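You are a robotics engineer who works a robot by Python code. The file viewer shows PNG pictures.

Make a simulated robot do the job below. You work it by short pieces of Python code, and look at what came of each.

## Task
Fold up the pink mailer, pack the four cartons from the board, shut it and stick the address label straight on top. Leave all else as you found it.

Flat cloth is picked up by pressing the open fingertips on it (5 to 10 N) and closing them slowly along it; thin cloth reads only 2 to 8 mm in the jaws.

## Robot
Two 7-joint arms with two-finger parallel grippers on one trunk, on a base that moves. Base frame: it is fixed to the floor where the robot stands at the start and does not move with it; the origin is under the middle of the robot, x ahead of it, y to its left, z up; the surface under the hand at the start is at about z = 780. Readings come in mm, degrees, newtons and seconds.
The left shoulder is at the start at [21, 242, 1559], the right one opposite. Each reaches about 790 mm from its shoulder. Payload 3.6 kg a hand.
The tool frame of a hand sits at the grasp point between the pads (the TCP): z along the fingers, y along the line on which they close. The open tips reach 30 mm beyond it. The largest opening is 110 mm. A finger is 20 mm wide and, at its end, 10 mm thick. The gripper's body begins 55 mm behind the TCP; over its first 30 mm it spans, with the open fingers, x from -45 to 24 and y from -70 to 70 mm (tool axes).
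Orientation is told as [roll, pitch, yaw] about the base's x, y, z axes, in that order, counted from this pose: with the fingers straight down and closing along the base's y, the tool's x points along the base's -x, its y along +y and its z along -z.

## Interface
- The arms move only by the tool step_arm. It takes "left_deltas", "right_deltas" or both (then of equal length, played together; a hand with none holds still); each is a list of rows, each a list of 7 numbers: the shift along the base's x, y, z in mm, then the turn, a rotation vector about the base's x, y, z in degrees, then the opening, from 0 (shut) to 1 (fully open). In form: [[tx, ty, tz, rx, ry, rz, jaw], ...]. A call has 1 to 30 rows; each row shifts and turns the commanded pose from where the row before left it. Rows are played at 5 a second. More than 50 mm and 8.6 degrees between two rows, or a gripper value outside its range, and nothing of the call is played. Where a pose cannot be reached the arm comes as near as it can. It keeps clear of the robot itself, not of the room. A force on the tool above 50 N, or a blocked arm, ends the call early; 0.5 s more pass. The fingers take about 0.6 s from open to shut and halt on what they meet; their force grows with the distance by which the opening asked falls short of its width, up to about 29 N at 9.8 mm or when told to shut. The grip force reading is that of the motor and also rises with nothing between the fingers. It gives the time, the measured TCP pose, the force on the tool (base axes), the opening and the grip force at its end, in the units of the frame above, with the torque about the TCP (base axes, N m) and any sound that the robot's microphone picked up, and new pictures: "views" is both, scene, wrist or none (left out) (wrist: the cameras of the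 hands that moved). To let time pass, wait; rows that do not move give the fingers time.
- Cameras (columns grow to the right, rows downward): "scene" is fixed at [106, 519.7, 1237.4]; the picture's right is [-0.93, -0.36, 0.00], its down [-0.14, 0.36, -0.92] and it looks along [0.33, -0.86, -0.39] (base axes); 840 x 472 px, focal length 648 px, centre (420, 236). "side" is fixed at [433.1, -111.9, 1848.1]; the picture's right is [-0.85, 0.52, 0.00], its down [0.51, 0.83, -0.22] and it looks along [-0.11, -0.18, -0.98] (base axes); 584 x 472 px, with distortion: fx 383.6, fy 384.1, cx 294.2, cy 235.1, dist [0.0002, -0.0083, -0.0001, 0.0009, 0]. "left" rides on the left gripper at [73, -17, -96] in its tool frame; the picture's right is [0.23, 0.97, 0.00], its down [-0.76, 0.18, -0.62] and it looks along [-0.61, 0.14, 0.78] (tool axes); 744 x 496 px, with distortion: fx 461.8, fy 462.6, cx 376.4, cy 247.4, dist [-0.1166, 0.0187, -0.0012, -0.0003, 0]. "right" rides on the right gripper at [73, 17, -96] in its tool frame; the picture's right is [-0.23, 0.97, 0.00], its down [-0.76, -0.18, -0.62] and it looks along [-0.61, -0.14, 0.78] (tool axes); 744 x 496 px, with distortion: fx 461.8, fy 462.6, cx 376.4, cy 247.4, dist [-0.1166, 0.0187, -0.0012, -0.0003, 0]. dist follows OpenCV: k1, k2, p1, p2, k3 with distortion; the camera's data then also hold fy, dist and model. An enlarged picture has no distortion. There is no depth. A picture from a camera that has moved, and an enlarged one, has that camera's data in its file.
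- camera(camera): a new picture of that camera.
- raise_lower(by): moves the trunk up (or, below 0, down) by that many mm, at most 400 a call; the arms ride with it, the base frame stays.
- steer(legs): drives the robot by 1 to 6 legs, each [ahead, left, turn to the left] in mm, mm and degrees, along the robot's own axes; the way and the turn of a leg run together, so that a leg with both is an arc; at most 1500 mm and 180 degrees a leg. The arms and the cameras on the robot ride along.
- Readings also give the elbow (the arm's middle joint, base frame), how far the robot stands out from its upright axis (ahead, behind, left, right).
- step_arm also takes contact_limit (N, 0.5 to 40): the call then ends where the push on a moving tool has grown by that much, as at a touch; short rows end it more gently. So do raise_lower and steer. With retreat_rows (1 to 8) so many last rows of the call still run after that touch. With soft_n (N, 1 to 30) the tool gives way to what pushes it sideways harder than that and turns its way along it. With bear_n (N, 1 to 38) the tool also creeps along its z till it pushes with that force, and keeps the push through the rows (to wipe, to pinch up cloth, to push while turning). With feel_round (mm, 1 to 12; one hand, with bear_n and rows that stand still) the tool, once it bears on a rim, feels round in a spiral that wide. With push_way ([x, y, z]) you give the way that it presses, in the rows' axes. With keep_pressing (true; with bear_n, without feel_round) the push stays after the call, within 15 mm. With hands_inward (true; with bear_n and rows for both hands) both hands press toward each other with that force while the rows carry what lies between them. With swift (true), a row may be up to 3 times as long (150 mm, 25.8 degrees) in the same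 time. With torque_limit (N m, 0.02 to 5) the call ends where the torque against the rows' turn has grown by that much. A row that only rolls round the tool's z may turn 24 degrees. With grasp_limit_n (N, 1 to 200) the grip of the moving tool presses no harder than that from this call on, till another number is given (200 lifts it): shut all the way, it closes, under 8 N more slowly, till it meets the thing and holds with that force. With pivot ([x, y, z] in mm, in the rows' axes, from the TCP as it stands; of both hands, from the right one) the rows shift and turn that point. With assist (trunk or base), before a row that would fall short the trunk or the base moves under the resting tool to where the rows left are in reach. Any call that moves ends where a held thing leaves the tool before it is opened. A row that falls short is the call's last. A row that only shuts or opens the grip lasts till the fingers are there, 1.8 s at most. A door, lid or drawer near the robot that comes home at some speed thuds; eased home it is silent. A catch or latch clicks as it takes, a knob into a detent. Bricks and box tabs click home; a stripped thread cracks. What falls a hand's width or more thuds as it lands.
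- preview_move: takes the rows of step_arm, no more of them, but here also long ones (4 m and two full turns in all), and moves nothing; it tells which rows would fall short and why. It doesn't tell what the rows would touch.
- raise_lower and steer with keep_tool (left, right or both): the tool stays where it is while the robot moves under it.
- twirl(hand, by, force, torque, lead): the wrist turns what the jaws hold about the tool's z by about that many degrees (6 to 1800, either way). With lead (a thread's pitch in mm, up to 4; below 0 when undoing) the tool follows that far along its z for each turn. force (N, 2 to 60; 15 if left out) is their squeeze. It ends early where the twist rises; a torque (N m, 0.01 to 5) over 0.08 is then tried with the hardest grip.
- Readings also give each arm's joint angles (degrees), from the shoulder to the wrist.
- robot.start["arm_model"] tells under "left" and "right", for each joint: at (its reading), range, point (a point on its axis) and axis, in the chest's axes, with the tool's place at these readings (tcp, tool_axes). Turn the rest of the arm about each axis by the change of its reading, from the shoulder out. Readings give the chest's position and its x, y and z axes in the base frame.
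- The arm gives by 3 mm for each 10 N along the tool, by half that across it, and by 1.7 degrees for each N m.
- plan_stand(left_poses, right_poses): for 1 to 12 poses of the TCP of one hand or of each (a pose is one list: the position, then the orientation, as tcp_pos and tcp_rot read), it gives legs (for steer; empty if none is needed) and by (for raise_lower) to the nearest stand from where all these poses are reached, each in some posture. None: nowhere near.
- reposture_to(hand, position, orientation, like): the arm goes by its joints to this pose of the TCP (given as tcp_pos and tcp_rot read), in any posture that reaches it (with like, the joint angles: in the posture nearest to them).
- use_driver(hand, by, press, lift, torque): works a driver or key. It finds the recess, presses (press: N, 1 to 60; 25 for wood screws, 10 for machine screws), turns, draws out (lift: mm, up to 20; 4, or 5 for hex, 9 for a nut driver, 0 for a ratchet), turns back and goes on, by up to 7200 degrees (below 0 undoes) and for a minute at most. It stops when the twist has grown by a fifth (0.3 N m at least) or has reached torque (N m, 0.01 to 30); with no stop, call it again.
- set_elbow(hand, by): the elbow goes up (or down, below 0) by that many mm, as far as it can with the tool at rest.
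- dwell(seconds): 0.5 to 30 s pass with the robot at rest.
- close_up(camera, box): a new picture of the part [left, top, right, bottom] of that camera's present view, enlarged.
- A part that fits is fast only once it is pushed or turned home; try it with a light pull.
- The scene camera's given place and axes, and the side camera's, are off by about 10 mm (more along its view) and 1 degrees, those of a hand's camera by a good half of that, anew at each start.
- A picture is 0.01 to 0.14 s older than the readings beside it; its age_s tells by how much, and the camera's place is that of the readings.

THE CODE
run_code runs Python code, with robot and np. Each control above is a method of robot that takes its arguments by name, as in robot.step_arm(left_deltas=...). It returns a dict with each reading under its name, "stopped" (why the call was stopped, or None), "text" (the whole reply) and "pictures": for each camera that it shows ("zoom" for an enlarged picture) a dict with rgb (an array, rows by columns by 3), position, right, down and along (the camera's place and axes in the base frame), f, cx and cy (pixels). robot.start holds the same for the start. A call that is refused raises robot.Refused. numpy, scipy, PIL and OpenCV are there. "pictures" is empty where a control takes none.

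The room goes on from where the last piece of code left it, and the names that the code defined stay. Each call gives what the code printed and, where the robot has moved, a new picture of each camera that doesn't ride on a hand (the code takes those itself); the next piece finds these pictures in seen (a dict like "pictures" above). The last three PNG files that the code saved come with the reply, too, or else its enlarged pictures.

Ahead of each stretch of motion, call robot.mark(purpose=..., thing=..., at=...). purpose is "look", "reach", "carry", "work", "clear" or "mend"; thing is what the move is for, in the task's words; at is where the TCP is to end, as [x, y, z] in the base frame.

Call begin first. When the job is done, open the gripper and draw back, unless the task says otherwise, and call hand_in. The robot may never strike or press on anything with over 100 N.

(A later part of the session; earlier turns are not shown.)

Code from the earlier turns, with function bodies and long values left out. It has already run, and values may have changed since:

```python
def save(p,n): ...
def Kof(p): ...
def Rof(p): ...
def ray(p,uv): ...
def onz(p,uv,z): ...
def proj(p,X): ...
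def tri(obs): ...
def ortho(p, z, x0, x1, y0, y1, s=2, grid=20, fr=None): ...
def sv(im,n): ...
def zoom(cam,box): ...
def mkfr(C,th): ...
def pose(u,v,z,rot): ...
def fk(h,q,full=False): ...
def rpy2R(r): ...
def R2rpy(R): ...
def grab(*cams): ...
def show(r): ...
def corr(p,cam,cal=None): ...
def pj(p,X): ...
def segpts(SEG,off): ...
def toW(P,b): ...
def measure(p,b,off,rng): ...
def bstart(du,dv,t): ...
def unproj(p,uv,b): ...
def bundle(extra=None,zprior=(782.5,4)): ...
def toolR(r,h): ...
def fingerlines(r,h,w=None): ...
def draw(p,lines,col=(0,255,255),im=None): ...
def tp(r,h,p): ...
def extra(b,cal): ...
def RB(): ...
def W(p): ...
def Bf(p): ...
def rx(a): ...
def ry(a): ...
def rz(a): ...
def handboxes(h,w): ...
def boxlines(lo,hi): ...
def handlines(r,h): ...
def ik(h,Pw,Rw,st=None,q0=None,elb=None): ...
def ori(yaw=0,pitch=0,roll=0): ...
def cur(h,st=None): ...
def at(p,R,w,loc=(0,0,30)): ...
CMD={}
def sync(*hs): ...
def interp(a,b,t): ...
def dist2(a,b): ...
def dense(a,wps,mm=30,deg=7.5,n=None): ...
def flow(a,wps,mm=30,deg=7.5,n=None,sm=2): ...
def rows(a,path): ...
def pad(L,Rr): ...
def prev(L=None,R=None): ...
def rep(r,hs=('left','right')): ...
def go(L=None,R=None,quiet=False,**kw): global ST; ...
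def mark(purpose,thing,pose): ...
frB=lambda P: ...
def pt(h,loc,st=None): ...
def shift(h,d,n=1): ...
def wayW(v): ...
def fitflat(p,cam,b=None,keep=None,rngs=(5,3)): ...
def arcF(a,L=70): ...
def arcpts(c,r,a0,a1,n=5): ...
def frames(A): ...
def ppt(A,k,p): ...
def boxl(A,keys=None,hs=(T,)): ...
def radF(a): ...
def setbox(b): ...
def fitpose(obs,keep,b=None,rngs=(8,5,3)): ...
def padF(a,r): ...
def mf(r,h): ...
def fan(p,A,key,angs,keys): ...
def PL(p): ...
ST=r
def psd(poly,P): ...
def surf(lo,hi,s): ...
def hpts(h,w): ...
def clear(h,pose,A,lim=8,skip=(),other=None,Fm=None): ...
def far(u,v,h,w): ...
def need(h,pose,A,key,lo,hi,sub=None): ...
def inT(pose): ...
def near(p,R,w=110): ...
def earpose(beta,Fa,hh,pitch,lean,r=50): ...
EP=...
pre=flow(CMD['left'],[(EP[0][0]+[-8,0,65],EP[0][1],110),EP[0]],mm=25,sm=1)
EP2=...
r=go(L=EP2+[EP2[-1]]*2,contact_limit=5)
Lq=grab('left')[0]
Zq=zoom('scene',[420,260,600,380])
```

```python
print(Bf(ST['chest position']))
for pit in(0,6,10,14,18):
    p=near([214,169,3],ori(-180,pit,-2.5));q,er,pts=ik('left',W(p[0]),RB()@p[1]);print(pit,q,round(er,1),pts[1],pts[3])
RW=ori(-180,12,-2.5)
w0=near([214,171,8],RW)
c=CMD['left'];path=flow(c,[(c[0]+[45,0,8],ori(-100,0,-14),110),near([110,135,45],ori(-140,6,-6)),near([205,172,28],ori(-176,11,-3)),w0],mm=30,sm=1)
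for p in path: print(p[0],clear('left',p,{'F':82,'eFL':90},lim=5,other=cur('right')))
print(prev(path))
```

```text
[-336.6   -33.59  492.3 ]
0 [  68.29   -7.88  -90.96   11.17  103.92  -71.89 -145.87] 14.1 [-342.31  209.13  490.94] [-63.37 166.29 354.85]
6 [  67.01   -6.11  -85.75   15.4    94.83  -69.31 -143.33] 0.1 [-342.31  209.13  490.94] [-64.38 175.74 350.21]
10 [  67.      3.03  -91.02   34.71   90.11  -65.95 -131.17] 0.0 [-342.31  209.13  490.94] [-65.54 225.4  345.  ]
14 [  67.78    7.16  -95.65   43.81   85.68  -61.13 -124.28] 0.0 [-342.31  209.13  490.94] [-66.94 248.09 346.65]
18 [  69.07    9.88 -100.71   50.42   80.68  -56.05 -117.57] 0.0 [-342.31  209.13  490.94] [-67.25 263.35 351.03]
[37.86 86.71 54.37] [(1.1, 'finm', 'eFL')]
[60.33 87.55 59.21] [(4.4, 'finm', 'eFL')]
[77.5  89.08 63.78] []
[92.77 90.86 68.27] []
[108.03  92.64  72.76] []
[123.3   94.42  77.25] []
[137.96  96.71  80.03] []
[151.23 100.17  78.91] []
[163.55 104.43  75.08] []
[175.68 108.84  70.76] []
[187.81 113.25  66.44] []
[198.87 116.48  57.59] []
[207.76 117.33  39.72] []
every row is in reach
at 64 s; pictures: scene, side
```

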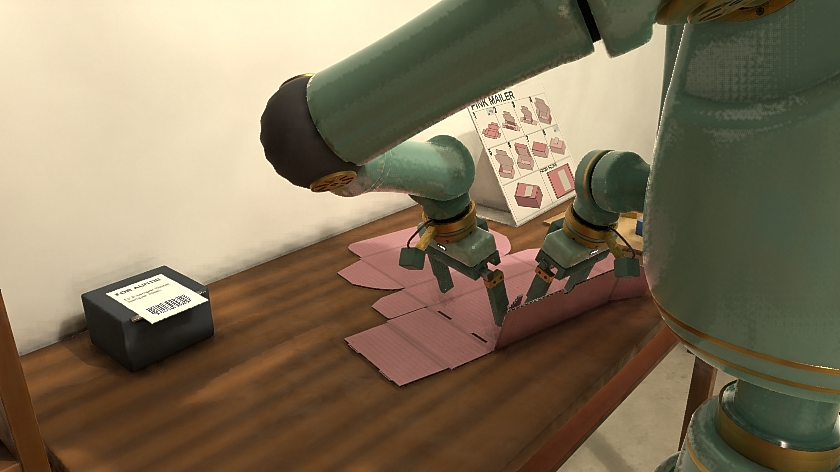

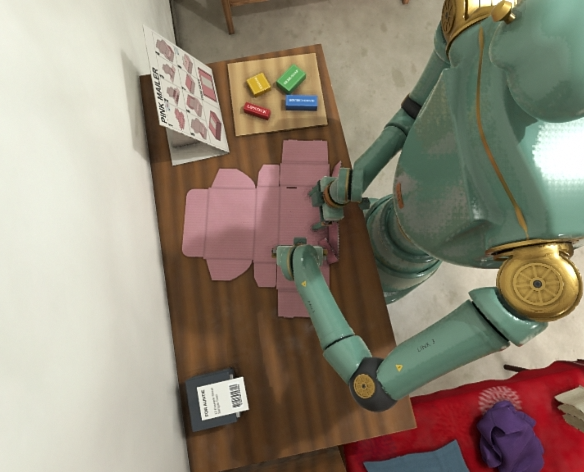

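```python
def turned(st,deg):
    s=dict(st);o=np.array([*st['robot x, y, heading'][:2],0]);R=rz(deg)
    s['chest position']=o+R@(np.array(st['chest position'])-o);s['chest axes']=(R@np.array(st['chest axes']).T).T;return s
def onpanel(A,k,p,R,w):
    Rk,t=frames(A)[k];return (Rk@np.array(p,float)+t,Rk@R,w)
def wingG(pi):
    s,c=np.sin(np.radians(pi)),np.cos(np.radians(pi));return np.array([[c,s,0],[0,0,1],[s,-c,0]]).T
SW=[(0,0,50),(15,2,43),(30,3,35),(60,3,20),(90,3,10),(110,2,8),(125,-14,8),(138,-30,8),(151,-48,8)]
for deg in(-10,-15,-20):
    s=turned(ST,deg);q=ST['left_joint angles'];print('turn',deg)
    for p in [near([214,166,1],ori(-180,6,-2.5))]+[onpanel({'B':a,'lid':l,'wL':w_},'wL',[220,160,1.5],wingG(6),0) for a,l,w_ in SW]:
        q,er,pts=ik('left',W(p[0]),RB()@p[1],st=s,q0=q);print(q.round(0),round(er,1),pts[3].round(0),pts[5].round(0))
for a,l,w_ in SW:
    A={'F':82,'eFL':90,'eFR':-13,'B':a,'lid':l,'wL':w_};p=onpanel(A,'wL',[220,160,1.5],wingG(6),3)
    print(a,clear('left',p,A,skip=['wL'],lim=10,other=cur('right')),clear('right',cur('right'),A,skip=['floor','F'],lim=15))
o=np.array([*ST['robot x, y, heading'][:2],0]);c=CMD['right']
tg=(Bf(o+rz(15)@(W(c[0])-o))+[0,0,0],rz(15)@c[1],c[2]);tl=near([214,171,30],RW);tl=(Bf(o+rz(15)@(W(tl[0])-o)),rz(15)@tl[1],110)
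print(prev(flow(CMD['left'],[tl],n=14),dense(c,[tg],n=14)))
```

```text
turn -10
[  67.   20.  -91.   51.   92.  -70. -121.] 0.0 [-28. 262. 348.] [191. 121. 222.]
[  54.   25.  -59.   37.  123.  -70. -167.] 0.0 [-60. 292. 312.] [200. 262. 188.]
[  34.   29.  -28.   63.  106.  -68. -172.] 0.0 [-132.  329.  259.] [147. 283. 196.]
[  23.    5.   17.   78.   90. -101. -172.] 24.9 [-175.  230.  205.] [106. 299. 211.]
[  32.  -13.   58.   80.  126. -164. -172.] 28.3 [-148.  143.  224.] [ 58. 340. 173.]
[  16.   -7.   42.   91.  156. -164. -172.] 75.8 [-218.  176.  190.] [ 14. 350. 184.]
[   8.   -6.   39.  100.  164. -164. -172.] 124.2 [-258.  185.  181.] [-22. 351. 201.]
[   6.   -6.   39.  102.  164. -164. -172.] 125.1 [-270.  184.  180.] [-34. 350. 195.]
[   5.   -6.   39.  101.  164. -164. -172.] 121.9 [-277.  184.  179.] [-41. 351. 185.]
[   4.   -6.   39.   98.  163. -164. -172.] 115.0 [-280.  185.  179.] [-43. 351. 171.]
turn -15
[  66.   29.  -92.   61.   91.  -68. -115.] 0.0 [-12. 280. 354.] [191. 121. 222.]
[  50.   35.  -60.   48.  124.  -65. -164.] 0.0 [-56. 319. 311.] [200. 262. 188.]
[  29.   38.  -30.   70.  110.  -61. -172.] 0.0 [-125.  351.  268.] [147. 283. 196.]
[  22.    1.   32.   81.   90. -112. -172.] 21.0 [-160.  195.  201.] [109. 303. 206.]
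[  29.  -11.   61.   83.  130. -164. -172.] 21.6 [-145.  138.  214.] [ 59. 339. 168.]
[  14.   -6.   47.   93.  159. -164. -172.] 72.8 [-214.  173.  185.] [ 16. 349. 182.]
[   6.   -6.   45.  104.  164. -164. -172.] 123.2 [-252.  177.  179.] [-19. 347. 204.]
[   4.   -7.   45.  105.  164. -164. -172.] 124.6 [-265.  176.  179.] [-31. 346. 199.]
[   3.   -7.   45.  104.  164. -164. -172.] 121.6 [-272.  177.  178.] [-38. 347. 188.]
[   2.   -6.   45.  101.  164. -164. -172.] 114.5 [-275.  179.  178.] [-41. 349. 172.]
turn -20
[  66.   38.  -93.   68.   90.  -66. -111.] 0.0 [  5. 292. 362.] [191. 121. 222.]
[  45.   44.  -60.   56.  126.  -60. -163.] 0.0 [-48. 337. 316.] [200. 262. 188.]
[  21.   43.  -25.   75.  112.  -58. -172.] 0.0 [-121.  363.  273.] [147. 283. 196.]
[  26.   -4.   49.   84.   90. -127. -172.] 16.6 [-135.  152.  206.] [110. 307. 200.]
[  26.   -9.   65.   85.  134. -164. -172.] 15.8 [-142.  133.  206.] [ 59. 337. 164.]
[  11.   -5.   52.   95.  162. -164. -172.] 70.5 [-211.  170.  182.] [ 17. 348. 180.]
[   4.   -7.   51.  107.  164. -164. -172.] 123.4 [-247.  169.  178.] [-17. 343. 207.]
[   2.   -7.   50.  108.  164. -164. -172.] 125.3 [-259.  168.  178.] [-29. 342. 202.]
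[   1.   -7.   51.  107.  164. -164. -172.] 122.5 [-267.  169.  178.] [-36. 343. 192.]
[   0.   -7.   51.  104.  164. -164. -172.] 115.1 [-270.  170.  178.] [-39. 344. 176.]
0 [] [(3.0, 'tipm', 'table'), (3.2, 'tipp', 'table'), (11.0, 'body', 'eFR')]
15 [] [(3.0, 'tipm', 'table'), (3.2, 'tipp', 'table'), (11.0, 'body', 'eFR')]
30 [] [(3.0, 'tipm', 'table'), (3.2, 'tipp', 'table'), (11.0, 'body', 'eFR')]
60 [] [(3.0, 'tipm', 'table'), (3.2, 'tipp', 'table'), (11.0, 'body', 'eFR')]
90 [] [(3.0, 'tipm', 'table'), (3.2, 'tipp', 'table'), (11.0, 'body', 'eFR')]
110 [] [(3.0, 'tipm', 'table'), (3.2, 'tipp', 'table'), (11.0, 'body', 'eFR')]
125 [] [(3.0, 'tipm', 'table'), (3.2, 'tipp', 'table'), (11.0, 'body', 'eFR')]
138 [] [(3.0, 'tipm', 'table'), (3.2, 'tipp', 'table'), (10.9, 'box', 'lid'), (11.0, 'body', 'eFR'), (11.2, 'wrist', 'flap'), (12.6, 'wrist', 'lid')]
151 [] [(3.0, 'tipm', 'table'), (3.2, 'tipp', 'table'), (4.4, 'box', 'lid'), (11.0, 'body', 'eFR'), (12.1, 'wrist', 'flap')]
every row is in reach
at 64 s; pictures: scene, side
```

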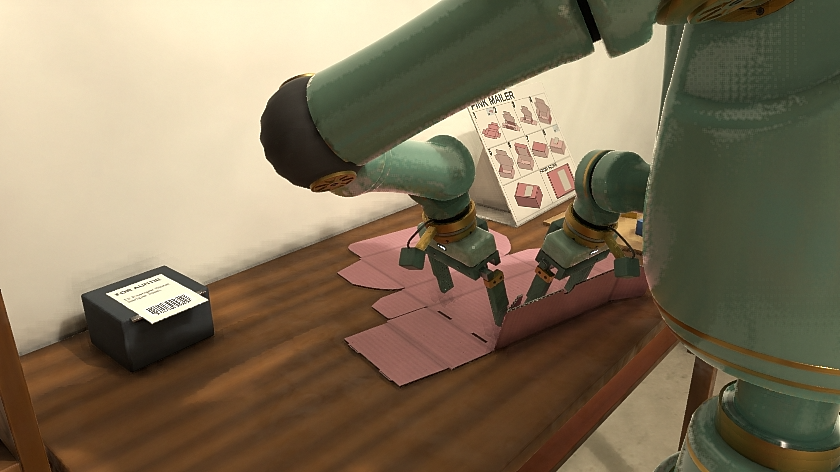

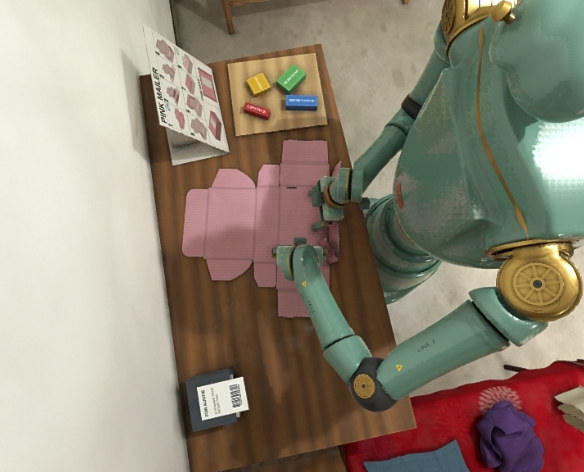

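```python
def wingG(pi):
    s,c=np.sin(np.radians(pi)),np.cos(np.radians(pi));return np.array([[-c,-s,0],[0,0,-1],[s,-c,0]]).T
for deg in(-15,-22):
    s=turned(ST,deg);q=np.array(ST['left_joint angles'])+[0,0,0,0,0,0,90];print('turn',deg)
    for p in [at([230,166,1],ori(0,4,-2.5),110,(0,55,30))]+[onpanel({'B':a,'lid':l,'wL':w_},'wL',[233,160,1.5],wingG(3),0) for a,l,w_ in SW]:
        q,er,pts=ik('left',W(p[0]),RB()@p[1],st=s,q0=q);print(q.round(0),round(er,1),pts[3].round(0),pts[5].round(0))
for a,l,w_ in SW:
    A={'F':82,'eFL':90,'eFR':-13,'B':a,'lid':l,'wL':w_};p=onpanel(A,'wL',[233,160,1.5],wingG(3),3)
    print(a,clear('left',p,A,skip=['wL'],lim=25,other=cur('right')))
c=CMD['right']
for dg in(15,22):
    tg=(Bf(o+rz(dg)@(W(c[0])-o))+[0,0,0],rz(dg)@c[1],c[2]);tl=at([150,171,60],ori(0,6,-2.5),110,(0,55,30));tl=(Bf(o+rz(dg)@(W(tl[0])-o)),rz(dg)@tl[1],110)
    print(prev(flow(CMD['left'],[tl],n=14),dense(c,[tg],n=14)))
```

```text
turn -15
[ 66.  25. -90.  51.  96. -71.  58.] 0.0 [ -7. 256. 351.] [215. 121. 223.]
[ 54.  29. -59.  34. 127. -74.  12.] 0.0 [-36. 285. 317.] [223. 262. 189.]
[ 41.  43. -50.  64. 124. -56.   3.] 0.0 [-91. 361. 305.] [168. 284. 203.]
[ 27.  46. -36.  75. 131. -51. -19.] 0.0 [-139.  386.  287.] [124. 306. 199.]
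[  8.  39. -12.  82. 148. -67. -55.] 0.0 [-208.  378.  248.] [ 69. 335. 173.]
[ -2.  34.  -2.  85. 157. -87. -80.] 0.0 [-253.  367.  231.] [ 24. 346. 151.]
[ -9.  30.   4.  88. 158. -97. -97.] 0.0 [-290.  354.  222.] [-15. 347. 131.]
[-11.  29.   4.  89. 158. -97. -98.] 0.0 [-302.  354.  223.] [-30. 347. 123.]
[-12.  29.   4.  88. 158. -97. -97.] 0.0 [-307.  355.  224.] [-38. 347. 116.]
[-12.  30.   2.  87. 158. -96. -94.] 0.0 [-306.  357.  224.] [-41. 347. 108.]
turn -22
[ 66.  38. -92.  63.  95. -68.  64.] 0.0 [ 16. 279. 361.] [215. 121. 223.]
[ 47.  43. -59.  50. 130. -67.  15.] 0.0 [-29. 319. 319.] [223. 262. 189.]
[ 33.  54. -49.  72. 129. -49.  -0.] 0.0 [-78. 379. 322.] [168. 284. 203.]
[ 15.  55. -30.  82. 138. -44. -24.] 0.0 [-127.  402.  307.] [124. 305. 199.]
[ -5.  43.  -3.  87. 153. -64. -59.] 0.0 [-202.  389.  262.] [ 69. 335. 173.]
[-13.  36.   7.  89. 161. -86. -84.] 0.0 [-249.  374.  244.] [ 24. 346. 151.]
[ -19.   30.   12.   91.  162.  -96. -100.] 0.0 [-285.  358.  234.] [-15. 347. 131.]
[ -21.   29.   12.   92.  162.  -96. -101.] 0.0 [-297.  358.  236.] [-30. 347. 123.]
[ -22.   29.   11.   91.  162.  -96. -100.] 0.0 [-301.  358.  237.] [-38. 347. 116.]
[-22.  30.  10.  89. 162. -95. -98.] 0.0 [-300.  360.  238.] [-41. 347. 108.]
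0 [(12.9, 'tipp', 'table'), (21.2, 'tipm', 'table'), (23.4, 'tipm', 'lid'), (23.5, 'tipp', 'lid')]
15 [(23.5, 'tipm', 'lid'), (23.6, 'tipp', 'lid')]
30 [(23.7, 'tipm', 'lid'), (23.8, 'tipp', 'lid')]
60 [(24.0, 'tipm', 'lid'), (24.2, 'tipp', 'lid')]
90 [(24.3, 'tipm', 'lid'), (24.4, 'tipp', 'lid')]
110 [(18.2, 'cam', 'iL'), (19.0, 'cam', 'table'), (24.3, 'tipm', 'lid'), (24.5, 'tipp', 'lid')]
125 [(10.9, 'cam', 'iL'), (11.6, 'cam', 'table'), (24.3, 'tipm', 'lid'), (24.5, 'tipp', 'lid')]
138 [(2.9, 'cam', 'iL'), (4.0, 'cam', 'table'), (24.3, 'tipm', 'lid'), (24.5, 'tipp', 'lid')]
151 [(-3.7, 'cam', 'table'), (-1.5, 'cam', 'iL'), (24.3, 'tipm', 'lid'), (24.5, 'tipp', 'lid')]
every row is in reach
every row is in reach
at 64 s; pictures: scene, side
```

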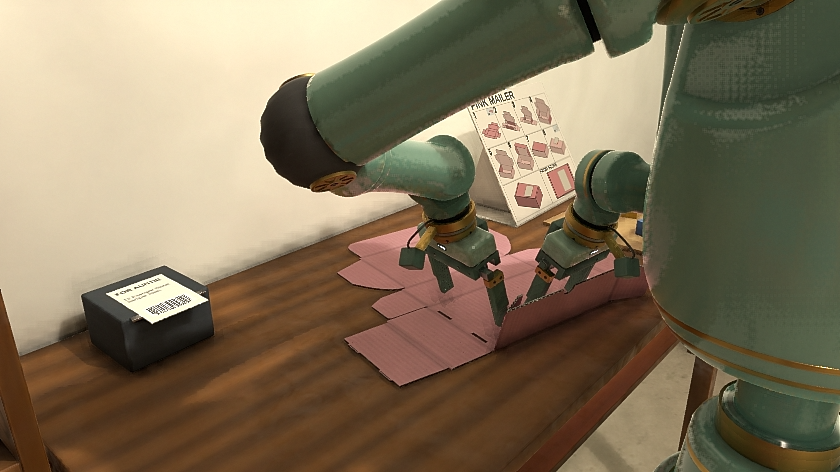

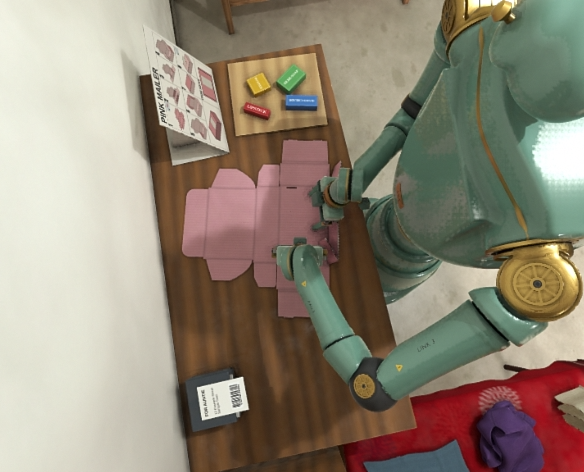

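```python
def outer(p,R,w=110): return at(p,R,w,(0,w/2,30))
c=CMD['left'];hov=outer([205,171,38],ori(0,12,-2.5))
path=flow(c,[(c[0]+[48,2,8],ori(-84,0,-14),110),(np.array([125,100,75.]),ori(-50,6,-6),110),hov],mm=30,sm=1)
for p in path: print(p[0],clear('left',p,{'F':82,'eFL':90},lim=5,other=cur('right')))
t=prev(path);print(t)
if t.startswith('every'):
    mark('reach','left wing of the lid',hov);go(L=path)
    Zq=zoom('scene',[420,260,600,380]);sv(fan(corr(Zq,'scene'),{'F':82},'eFL',(75,90),['F','eFL']),'c.png')
```

```text
[38.51 87.85 54.11] []
[61.32 89.61 58.53] []
[77.92 91.87 62.48] []
[92.11 94.32 66.25] []
[106.31  96.77  70.03] []
[119.96  99.25  73.02] []
[132.29 101.78  74.1 ] []
[143.58 104.37  73.67] []
[154.61 106.96  72.88] []
[165.65 109.55  72.09] []
[176.69 112.15  71.3 ] []
[187.73 114.74  70.51] []
[198.76 117.33  69.72] []
every row is in reach
t 66.6 stopped: None
  left tcp [199.87 118.16  71.2 ] tip [206.12 116.94  41.88] z [ 0.21 -0.04 -0.98] w 109.8 grip 0.0 F [0.34 0.22 0.5 ] cmd-meas [-1.11 -0.83 -1.48] q [70.4, 11.9, -92.4, 54.1, 86.9, -70.3, 62.4]
  right tcp [-37.3  -38.66  34.7 ] tip [-26.65 -37.58   6.67] z [ 0.35  0.04 -0.93] w 89.3 grip 0.1 F [ 1.61 -4.55 29.9 ] cmd-meas [-1.41  0.08  0.99] q [1.7, 2.9, -44.2, 107.1, 19.2, -106.5, 77.1]
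  > right_still pressing with: 30
  > left joints allow a turn about the tool's z of: [230.0, -110.0]
  > stops so far: 1, the hardest at 60 N
at 67 s; pictures: scene, side, c.png
```

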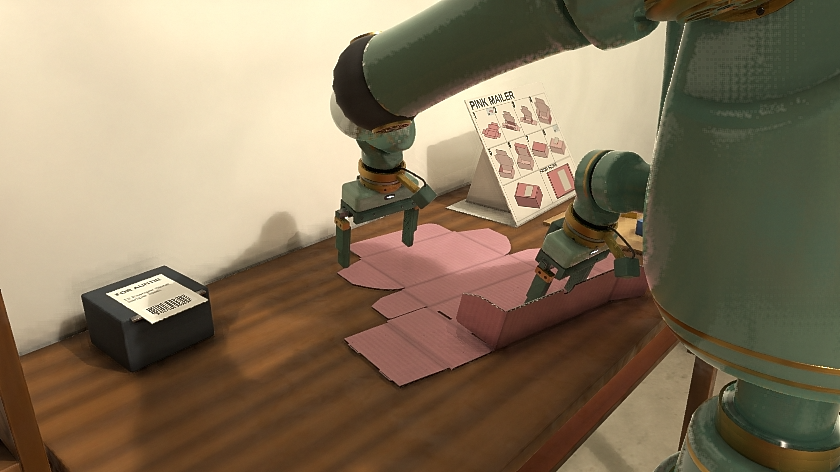

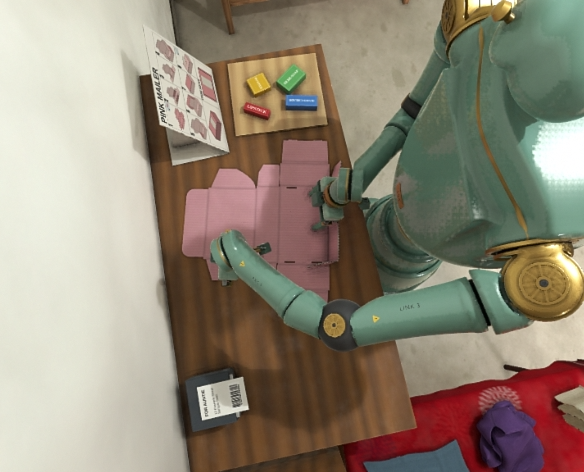

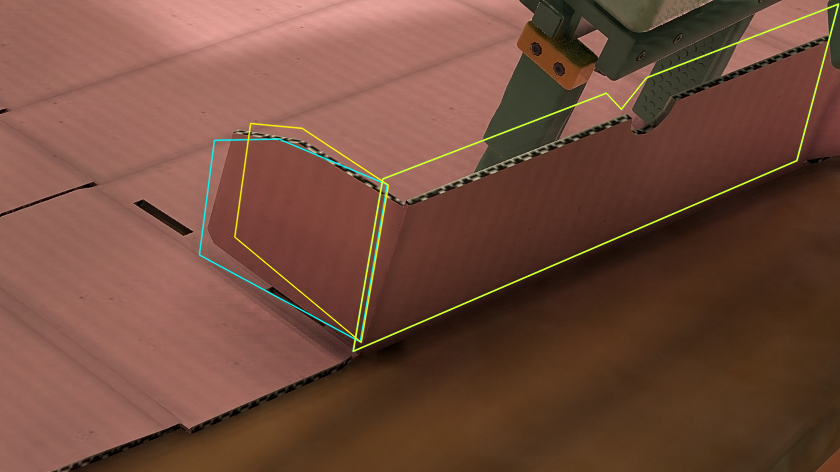

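```python
mark('reach','left wing of the lid',hov)
r=robot.steer(legs=[[0,0,-20]],keep_tool='both');ST=r;rep(r);print(r['robot x, y, heading'],Bf(r['chest position']))
b=fitpose([('side',zoom('side',[150,115,385,330]))],lambda p,i:i>3);setbox(b)
Lq=grab('left')[0];sv(draw(corr(Lq,'left'),boxl({},['wL','lid','flap'])),'c.png')
```

```text
t 69.0 stopped: None
  left tcp [198.04 118.06  70.8 ] tip [204.28 116.87  41.48] z [ 0.21 -0.04 -0.98] w 109.8 grip 0.1 F [-0.06 -0.28  0.6 ] cmd-meas [ 0.73 -0.72 -1.08] q [69.9, 34.8, -94.4, 76.0, 83.0, -69.0, 76.5]
  right tcp [-37.35 -38.58  34.7 ] tip [-26.6  -37.55   6.71] z [ 0.36  0.03 -0.93] w 89.3 grip 0.1 F [ 1.24 -5.62 28.8 ] cmd-meas [-1.36  0.    0.99] q [7.9, -3.0, -52.2, 97.7, 19.9, -103.4, 70.8]
  > right_still pressing with: 30
  > stops so far: 1, the hardest at 60 N
  > cut short: leg 1
[-52.6, -158.6, -40.1] [-338.29  -40.39  491.4 ]
fit [ 276.78 -327.92  -32.69  782.2 ] [169] 0.15
at 69 s; pictures: scene, side, c.png
```

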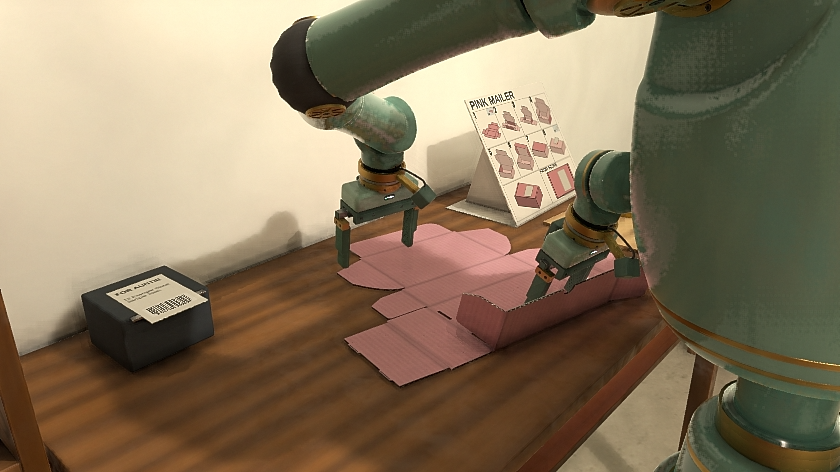

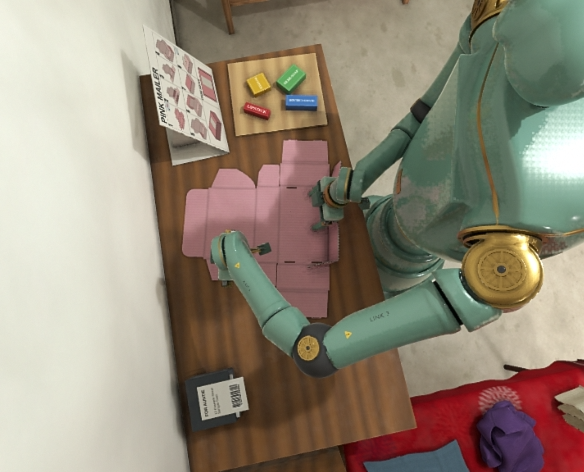

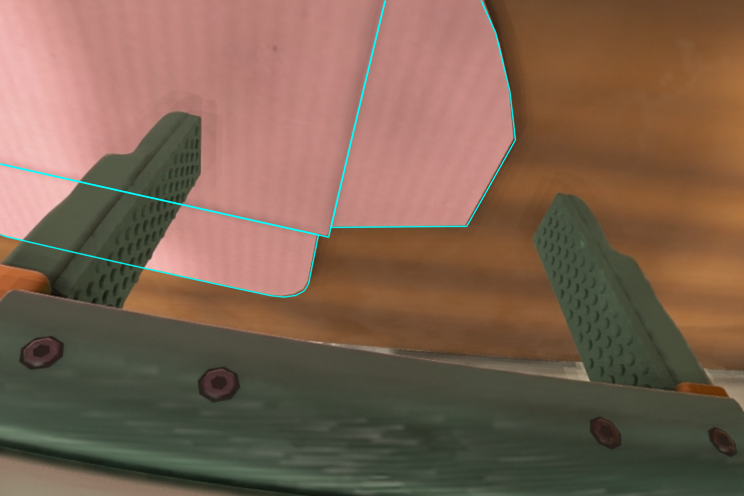

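```python
sync('left')
def wingpose(a,l,w_,pi,u0=228,w=0,s=42.5):
    G=wingG(pi);p=np.array([u0,105+s,1.5])-G[:,2]*12.5
    return onpanel({'B':a,'lid':l,'wL':w_},'wL',p,G,w)
SW=[(0,0,50,5),(15,2,43,5),(30,3,35,5),(60,3,20,2),(90,3,10,-8),(110,2,8,-15),(125,-14,8,-15),(138,-30,8,-15),(151,-48,8,-15)]
q=ST['left_joint angles'];PP=[outer([228,166,1],ori(0,3,-2.5))]+[wingpose(*s) for s in SW]
for p in PP:
    q,er,pts=ik('left',W(p[0]),RB()@p[1],q0=q);print(q.round(0),round(er,1),pts[3].round(0),pts[5].round(0))
for s,p in zip(SW,PP[1:]): print(s,clear('left',(*p[:2],3),{'F':76,'eFL':80,'B':s[0],'lid':s[1],'wL':s[2]},skip=['wL','lid'],lim=30))
print(prev(dense(CMD['left'],PP,mm=60,deg=15)))
```

```text
[ 66.  21. -88.  46.  96. -73.  55.] 0.0 [-13. 246. 347.] [216. 121. 223.]
[ 53.  29. -59.  39. 124. -70.  14.] 0.0 [-49. 296. 312.] [210. 262. 189.]
[ 40.  41. -50.  65. 122. -54.   3.] 0.0 [-104.  363.  298.] [156. 284. 199.]
[ 26.  43. -35.  75. 129. -50. -20.] 0.0 [-152.  383.  278.] [113. 305. 192.]
[ 11.  38. -14.  80. 146. -68. -54.] 0.0 [-209.  376.  246.] [ 68. 335. 171.]
[ -1.  39.  -5.  92. 145. -78. -76.] 0.0 [-257.  388.  244.] [ 23. 344. 184.]
[-14.  34.   4. 103. 136. -77. -92.] 0.0 [-318.  379.  237.] [-36. 341. 184.]
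[-17.  34.   5. 103. 136. -77. -93.] 0.0 [-330.  378.  239.] [-50. 341. 177.]
[-17.  34.   4. 103. 136. -77. -91.] 0.0 [-334.  380.  240.] [-55. 341. 171.]
[-17.  35.   2. 101. 136. -77. -88.] 0.0 [-329.  384.  242.] [-54. 341. 164.]
(0, 0, 50, 5) [(12.6, 'tipp', 'table'), (21.0, 'tipm', 'table'), (29.2, 'finp', 'table')]
(15, 2, 43, 5) []
(30, 3, 35, 5) []
(60, 3, 20, 2) []
(90, 3, 10, -8) []
(110, 2, 8, -15) []
(125, -14, 8, -15) []
(138, -30, 8, -15) []
(151, -48, 8, -15) [(24.3, 'cam', 'iL'), (27.0, 'cam', 'table')]
every row is in reach
at 69 s; pictures: scene, side
```

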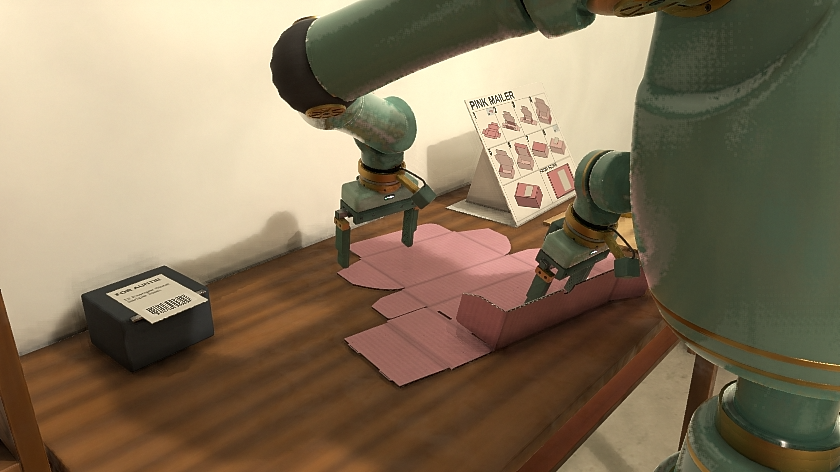

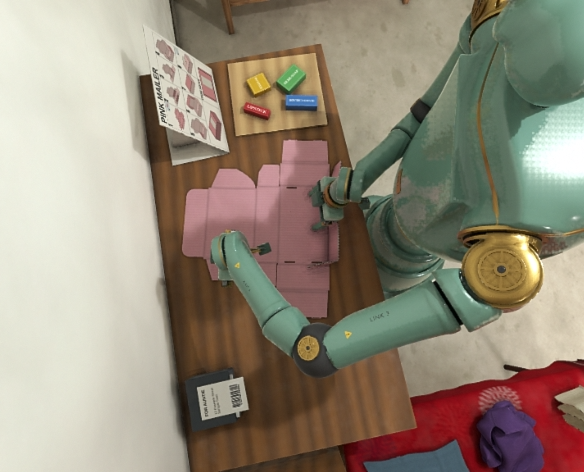

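```python
RW=ori(0,0,-2.6);w0=outer([224,167.5,2],RW)
mark('reach','left wing of the lid',w0)
go(L=flow(CMD['left'],[outer([222,169,14],ori(0,2,-2.6)),w0],n=5,sm=1),quiet=True);print(pt('left',(0,55,30)),ST['left_ft_force'],ST['stopped'])
r=go(L=[CMD['left']]*4,bear_n=2.5,push_way=[0,0,-1],quiet=True);print(pt('left',(0,55,30)),RB().T@r['left_ft_force'],RB().T@r['left_wrist_torque'])
mark('work','left wing of the lid',w0)
r=go(L=[CMD['left']]*9,bear_n=6,push_way=wayW([0,-1,0]));print(pt('left',(0,55,30)),RB().T@r['left_wrist_torque'])
save(zoom('left',[460,150,660,283]),'a.png');save(zoom('scene',[310,250,410,306]),'b.png')
```

```text
[225.04 167.24   2.33] [0.1, -0.1, 0.9] None
[225.38 168.04   1.1 ] [-0.55 -1.54  2.9 ] [ 0.17  0.01 -0.02]
t 73.4 stopped: None
  left tcp [225.49 109.32  32.2 ] tip [225.55 108.48   2.21] z [ 0.   -0.03 -1.  ] w 110.1 grip 0.0 F [1.41 6.13 2.1 ] cmd-meas [-1.49  4.6   2.26] q [67.1, 17.9, -89.3, 40.5, 100.9, -75.8, 53.3]
  right tcp [-36.98 -38.8   34.7 ] tip [-26.23 -37.79   6.71] z [ 0.36  0.03 -0.93] w 89.3 grip 0.0 F [ 1.02 -6.95 29.1 ] cmd-meas [-1.39 -0.14  0.99] q [7.9, -2.9, -52.1, 97.7, 19.9, -103.4, 70.8]
  > left_mean force: [1.93, 3.23, 2.26]
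  > right_mean force: [-2.61, -5.8, 28.81]
  > right_still pressing with: 30
  > left joints allow a turn about the tool's z of: [220.0, -120.0]
  > stops so far: 1, the hardest at 60 N
[225.46 163.46   0.68] [ 0.31  0.01 -0.05]
at 73 s; pictures: scene, side, a.png, b.png
```

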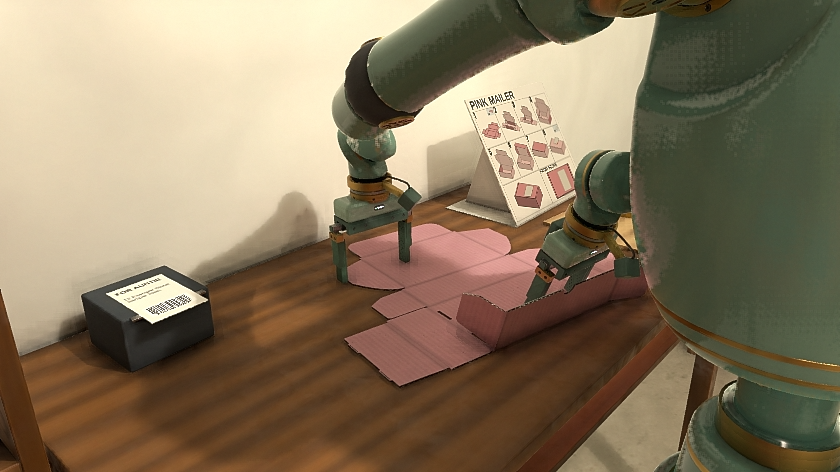

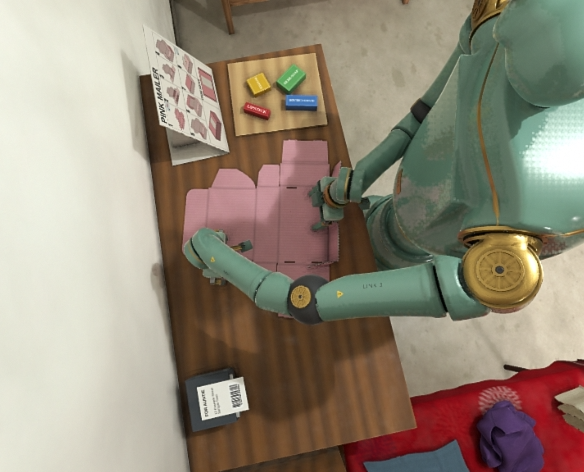

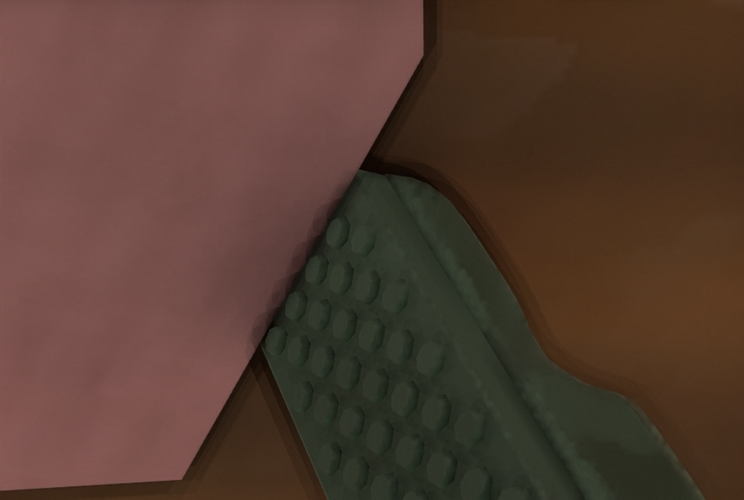

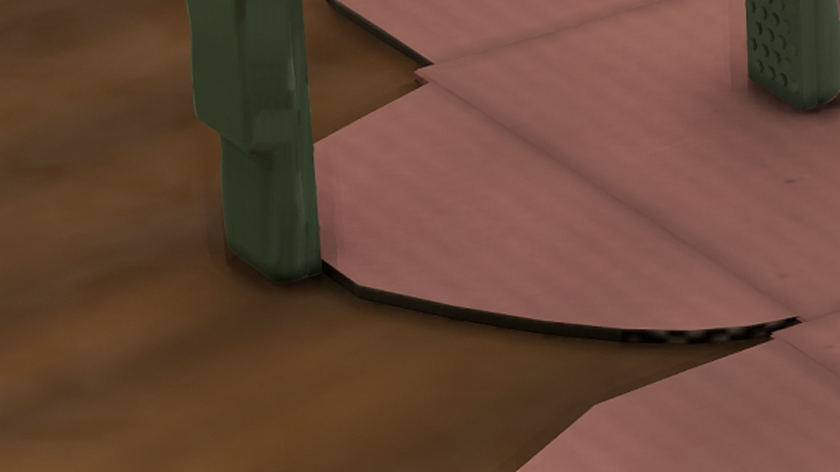

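```python
CMD['left']=(cur('left')[0]+[0,-1,-.5],CMD['left'][1],110);c0=CMD['left']
def arcS(a,L,g,extra=0):
    "side panels: g=+1 left, -1 right"
    a=np.radians(a);return np.array([0,-g*(L*(1-np.cos(a))+extra*np.cos(a)),L*np.sin(a)-extra*np.sin(a)])
path=[(c0[0]+arcS(a,59.5,1,.5+a/50),c0[1],110) for a in(2,5,9,14,19,25,31,37,43,48,52)]
mark('work','left wing of the lid',path[-1])
r=go(L=path);print(pt('left',(0,55,30)),RB().T@r['left_wrist_torque'])
Lq=grab('left')[0];sv(draw(corr(Lq,'left'),boxl({'wL':52},['wL','lid','flap'])),'a.png')
Zq=zoom('scene',[310,200,480,310]);sv(draw(corr(Zq,'scene'),boxl({'wL':52},['wL','lid','eBL'])),'b.png')
```

```text
t 76.0 stopped: None
  left tcp [224.51  83.26  77.1 ] tip [224.51  82.01  47.13] z [ 0.   -0.04 -1.  ] w 110.1 grip 0.0 F [-0.24 -1.11 -0.8 ] cmd-meas [0.98 1.24 0.27] q [71.2, 20.3, -89.1, 50.6, 102.3, -81.7, 62.8]
  right tcp [-36.93 -38.89  34.7 ] tip [-26.22 -37.86   6.69] z [ 0.36  0.03 -0.93] w 89.3 grip 0.1 F [ 0.73 -5.95 28.6 ] cmd-meas [-1.44 -0.05  0.99] q [7.8, -3.1, -52.1, 97.6, 19.7, -103.4, 71.0]
  > right_still pressing with: 30
  > left joints allow a turn about the tool's z of: [230.0, -110.0]
  > stops so far: 1, the hardest at 60 N
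[224.43 136.96  44.82] [-0.01  0.03  0.01]
at 76 s; pictures: scene, side, a.png, b.png
```

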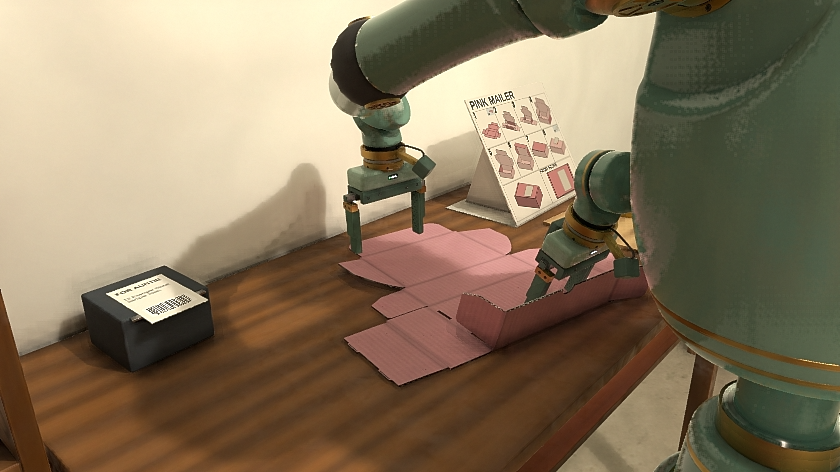

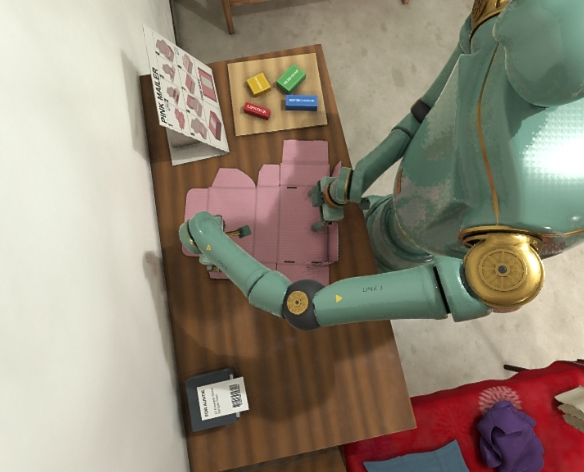

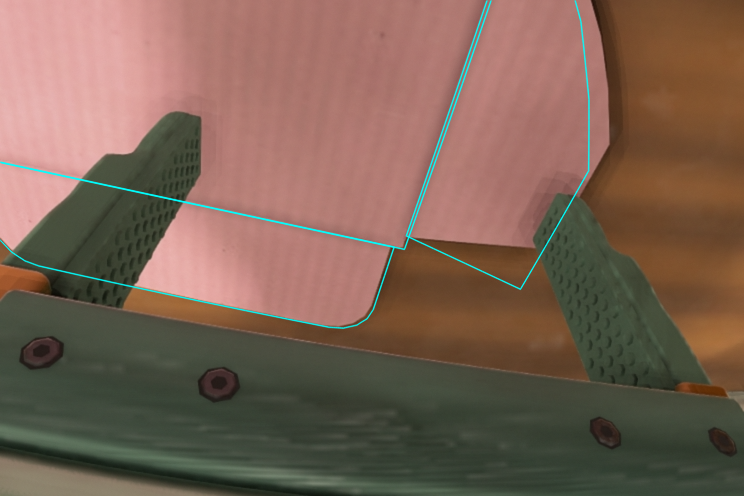

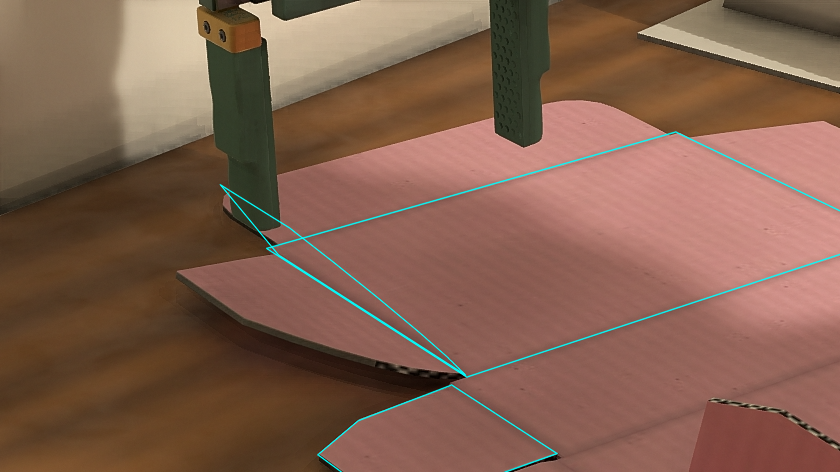

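```python
b=fitpose([('side',zoom('side',[150,115,385,330]))],lambda p,i:i>3 and not(i in(10,11) and p[1]>0));setbox(b);sync('left')
Zq=zoom('scene',[325,245,435,307]);sv(fan(corr(Zq,'scene'),{},'wL',(0,10,15),['wL']),'b.png')
def wedge(beta,d,gam,w=24,pi=5,u0=228):
    e=ppt({'wL':beta},'wL',[u0,164.5,0]);R=rx(90-gam)@wingG(pi)
    return at(e,R,w,(0,w/2,30-d))
WP=[wedge(*a) for a in[(10,-5,35),(10,2,35),(14,2.5,36),(19,3.5,37),(25,5,39),(30,10,40),(34,18,41),(36.5,27,42)]]+[wingpose(0,0,48,5,w=24)]
q=ST['left_joint angles']
for p in WP:
    q,er,_=ik('left',W(p[0]),RB()@p[1],q0=q);print(p[0],q[3].round(),round(er,1),clear('left',p,{'wL':10},skip=['wL'],lim=6),need('left',(p[0],p[1],p[2]),{},'wL',0,42))
```

```text
fit [ 276.9  -328.22  -33.02  782.2 ] [127] 0.15
[224.95 174.03  45.8 ] 42.0 0.0 [] 43.5
[225.56 170.03  40.09] 40.0 0.0 [(2.3, 'tipp', 'table')] 43.5
[225.6  169.49  43.66] 40.0 0.0 [(5.8, 'tipp', 'table')] 43.5
[225.69 168.05  47.76] 41.0 0.0 [] 43.5
[225.82 165.91  52.19] 40.0 0.0 [] 25.5
[226.26 160.89  52.93] 40.0 0.0 [] 30.0
[226.95 153.95  50.42] 38.0 0.0 [] 34.5
[227.74 146.8   45.94] 35.0 0.0 [] 37.5
[226.91 141.77  42.34] 35.0 0.0 [(4.8, 'tipp', 'table')] 39.0
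at 76 s; pictures: b.png
```

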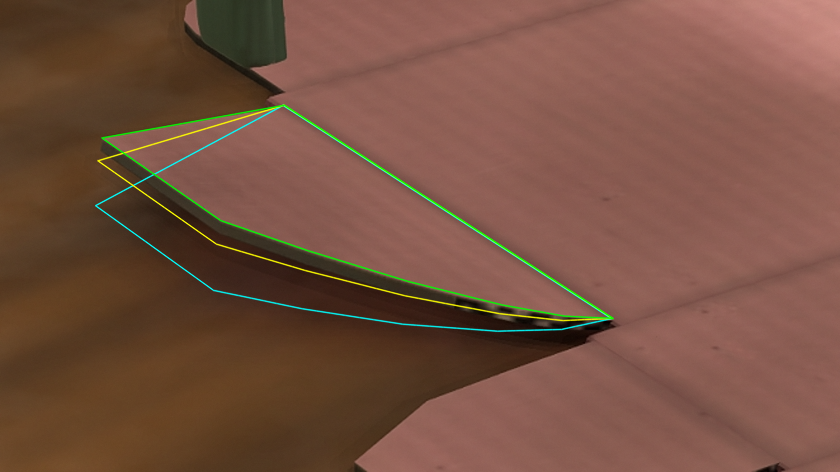

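```python
Rw=rx(50)@wingG(5)
e0=outer([229,176,10.5],Rw,24)
pre=flow(CMD['left'],[outer([228,178,42],rx(62)@wingG(4),40),outer([229,180,24],Rw,24),e0],mm=18,deg=7,sm=1)
WP=[wedge(*a) for a in[(15,6.5,40),(20,7,41),(26,9,41),(31,14,42),(34.5,21,42),(37,28,42)]]+[wingpose(0,0,48,5,w=24)]
for p in pre: print(clear('left',p,{'wL':15},lim=5))
t=prev(pre+WP);print(t)
if t.startswith('every'):
    mark('reach','left wing of the lid',WP[-1]);go(L=pre);print(pt('left',(0,12,30)))
    r=go(L=WP,contact_limit=6)
    Lq=grab('left')[0];sv(draw(corr(Lq,'left'),boxl({'wL':38},['wL','lid','flap'])),'a.png')
    Zq=zoom('scene',[290,200,460,310]);sv(draw(corr(Zq,'scene'),boxl({'wL':38},['wL','lid','eBL'])),'b.png')
```

```text
[]
[]
[]
[]
[]
[]
[]
[(3.4, 'tipp', 'table')]
every row is in reach
t 78.2 stopped: None
  left tcp [228.35 184.66  41.  ] tip [230.85 165.36  18.17] z [ 0.08 -0.64 -0.76] w 24.4 grip 0.1 F [-1.01 -0.65 -0.1 ] cmd-meas [-1.97  1.36  0.11] q [55.0, 29.5, -60.3, 29.9, 131.9, -75.2, 6.3]
  right tcp [-37.03 -38.83  34.7 ] tip [-26.33 -37.74   6.69] z [ 0.36  0.04 -0.93] w 89.3 grip 0.1 F [ 0.75 -5.   29.  ] cmd-meas [-1.39 -0.15  0.99] q [7.8, -3.1, -52.1, 97.6, 19.7, -103.4, 71.0]
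  > right_still pressing with: 30
  > left joints allow a turn about the tool's z of: [180.0, -170.0]
  > stops so far: 1, the hardest at 60 N
[230.87 174.53  10.42]
t 80.8 stopped: stopped in row 7 (left hand): the force on the tool changed by as much as was asked; the commanded pose now lies on the row's line, as far along as the tool got
  left tcp [228.43 148.58  48.6 ] tip [230.99 128.65  26.32] z [ 0.09 -0.66 -0.74] w 24.6 grip 0.7 F [0.4  0.86 0.4 ] cmd-meas [-1.52 -6.81 -6.26] q [54.2, 29.2, -60.4, 36.5, 129.5, -71.6, 10.8]
  right tcp [-36.94 -38.77  34.7 ] tip [-26.25 -37.69   6.69] z [ 0.36  0.04 -0.93] w 89.3 grip 0.0 F [-0.53 -5.24 29.  ] cmd-meas [-1.47 -0.2   0.99] q [7.8, -3.1, -52.1, 97.6, 19.7, -103.5, 71.0]
  > right_still pressing with: 30
  > left joints allow a turn about the tool's z of: [180.0, -170.0]
  > stops so far: 1, the hardest at 60 N
  > stopped in row 7 (left hand): the force on the tool changed by as much as was asked; the commanded pose now lies on the row's line, as far along as the tool got
at 81 s; pictures: scene, side, a.png, b.png
```

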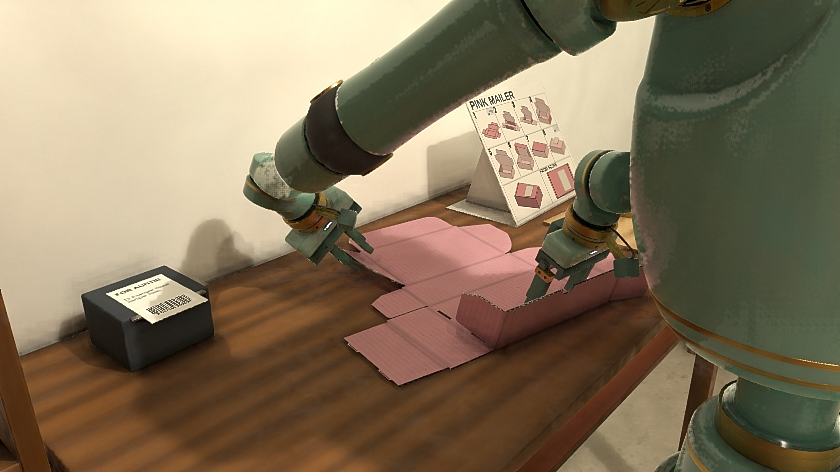

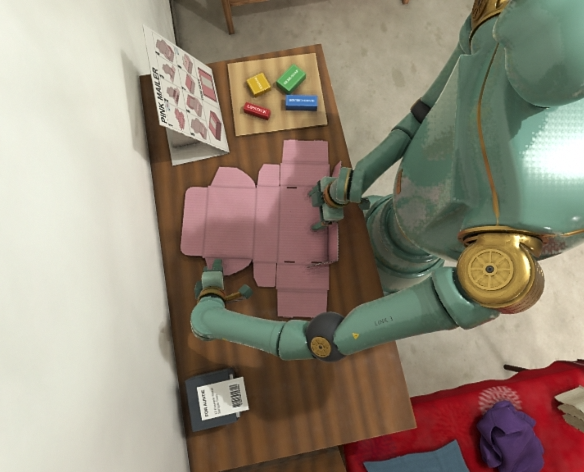

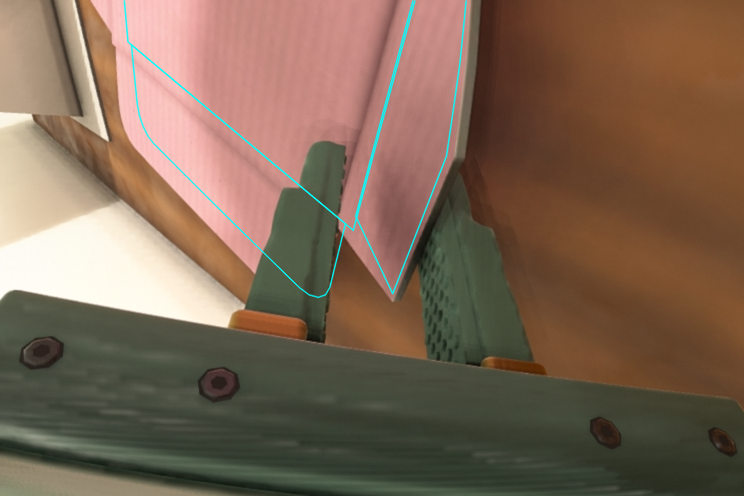

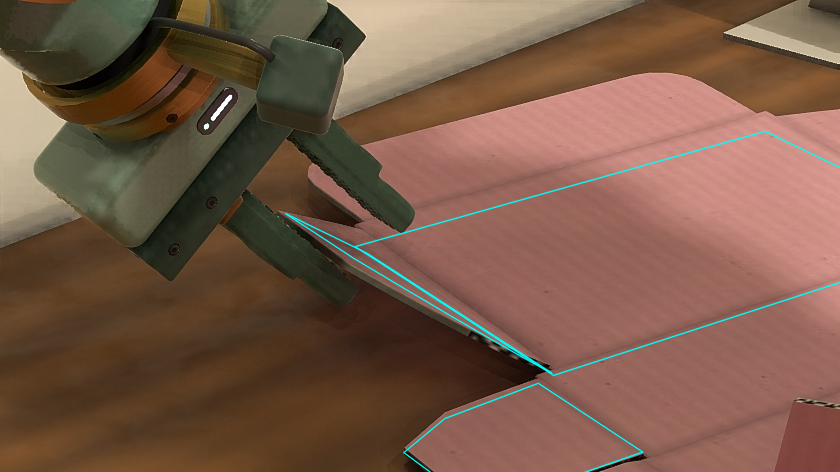

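```python
sync('left');c=CMD['left']
mark('work','left wing of the lid',c)
r=go(L=[(c[0],c[1],12),(c[0],c[1],0),(c[0],c[1],0),(c[0],c[1],0)])
b=fitpose([('side',zoom('side',[150,115,385,330]))],lambda p,i:i in(4,5,6,14,15,16,17,7,8));setbox(b);rep(ST,['left'])
Lq=grab('left')[0];sv(draw(corr(Lq,'left'),boxl({'wL':48},['wL','lid','flap'])),'a.png')
Zq=zoom('scene',[290,200,530,330]);sv(draw(corr(Zq,'scene'),boxl({'wL':48},['wL','lid','eBL','flap'])),'b.png')
```

```text
t 82.2 stopped: None
  left tcp [229.09 145.91  47.9 ] tip [231.54 125.74  25.82] z [ 0.08 -0.67 -0.74] w 2.2 grip 29.2 F [-2.48 -1.14 -0.4 ] cmd-meas [-0.66  2.67  0.7 ] q [54.4, 28.5, -60.0, 34.9, 130.3, -72.6, 10.1]
  right tcp [-36.95 -37.11  33.4 ] tip [-26.26 -36.02   5.39] z [ 0.36  0.04 -0.93] w 89.4 grip 0.1 F [ 0.13 -3.14 28.2 ] cmd-meas [-1.46 -1.86  2.29] q [7.9, -3.1, -52.2, 97.6, 19.8, -103.4, 70.9]
  > left_mean force: [-0.71, 1.03, -0.35]
  > right_mean force: [-1.96, -4.43, 28.63]
  > right_still pressing with: 30
  > left joints allow a turn about the tool's z of: [180.0, -170.0]
  > stops so far: 1, the hardest at 60 N
fit [ 277.11 -327.39  -32.65  782.2 ] [117] 0.2
t 82.2 stopped: None
  left tcp [230.29 143.64  47.9 ] tip [232.61 123.46  25.82] z [ 0.08 -0.67 -0.74] w 2.2 grip 29.2 F [-2.49 -1.12 -0.4 ] cmd-meas [-0.64  2.67  0.7 ] q [54.4, 28.5, -60.0, 34.9, 130.3, -72.6, 10.1]
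  > left_mean force: [-0.71, 1.03, -0.35]
  > right_mean force: [-1.96, -4.43, 28.63]
  > right_still pressing with: 30
  > left joints allow a turn about the tool's z of: [180.0, -170.0]
  > stops so far: 1, the hardest at 60 N
at 82 s; pictures: scene, side, a.png, b.png
```

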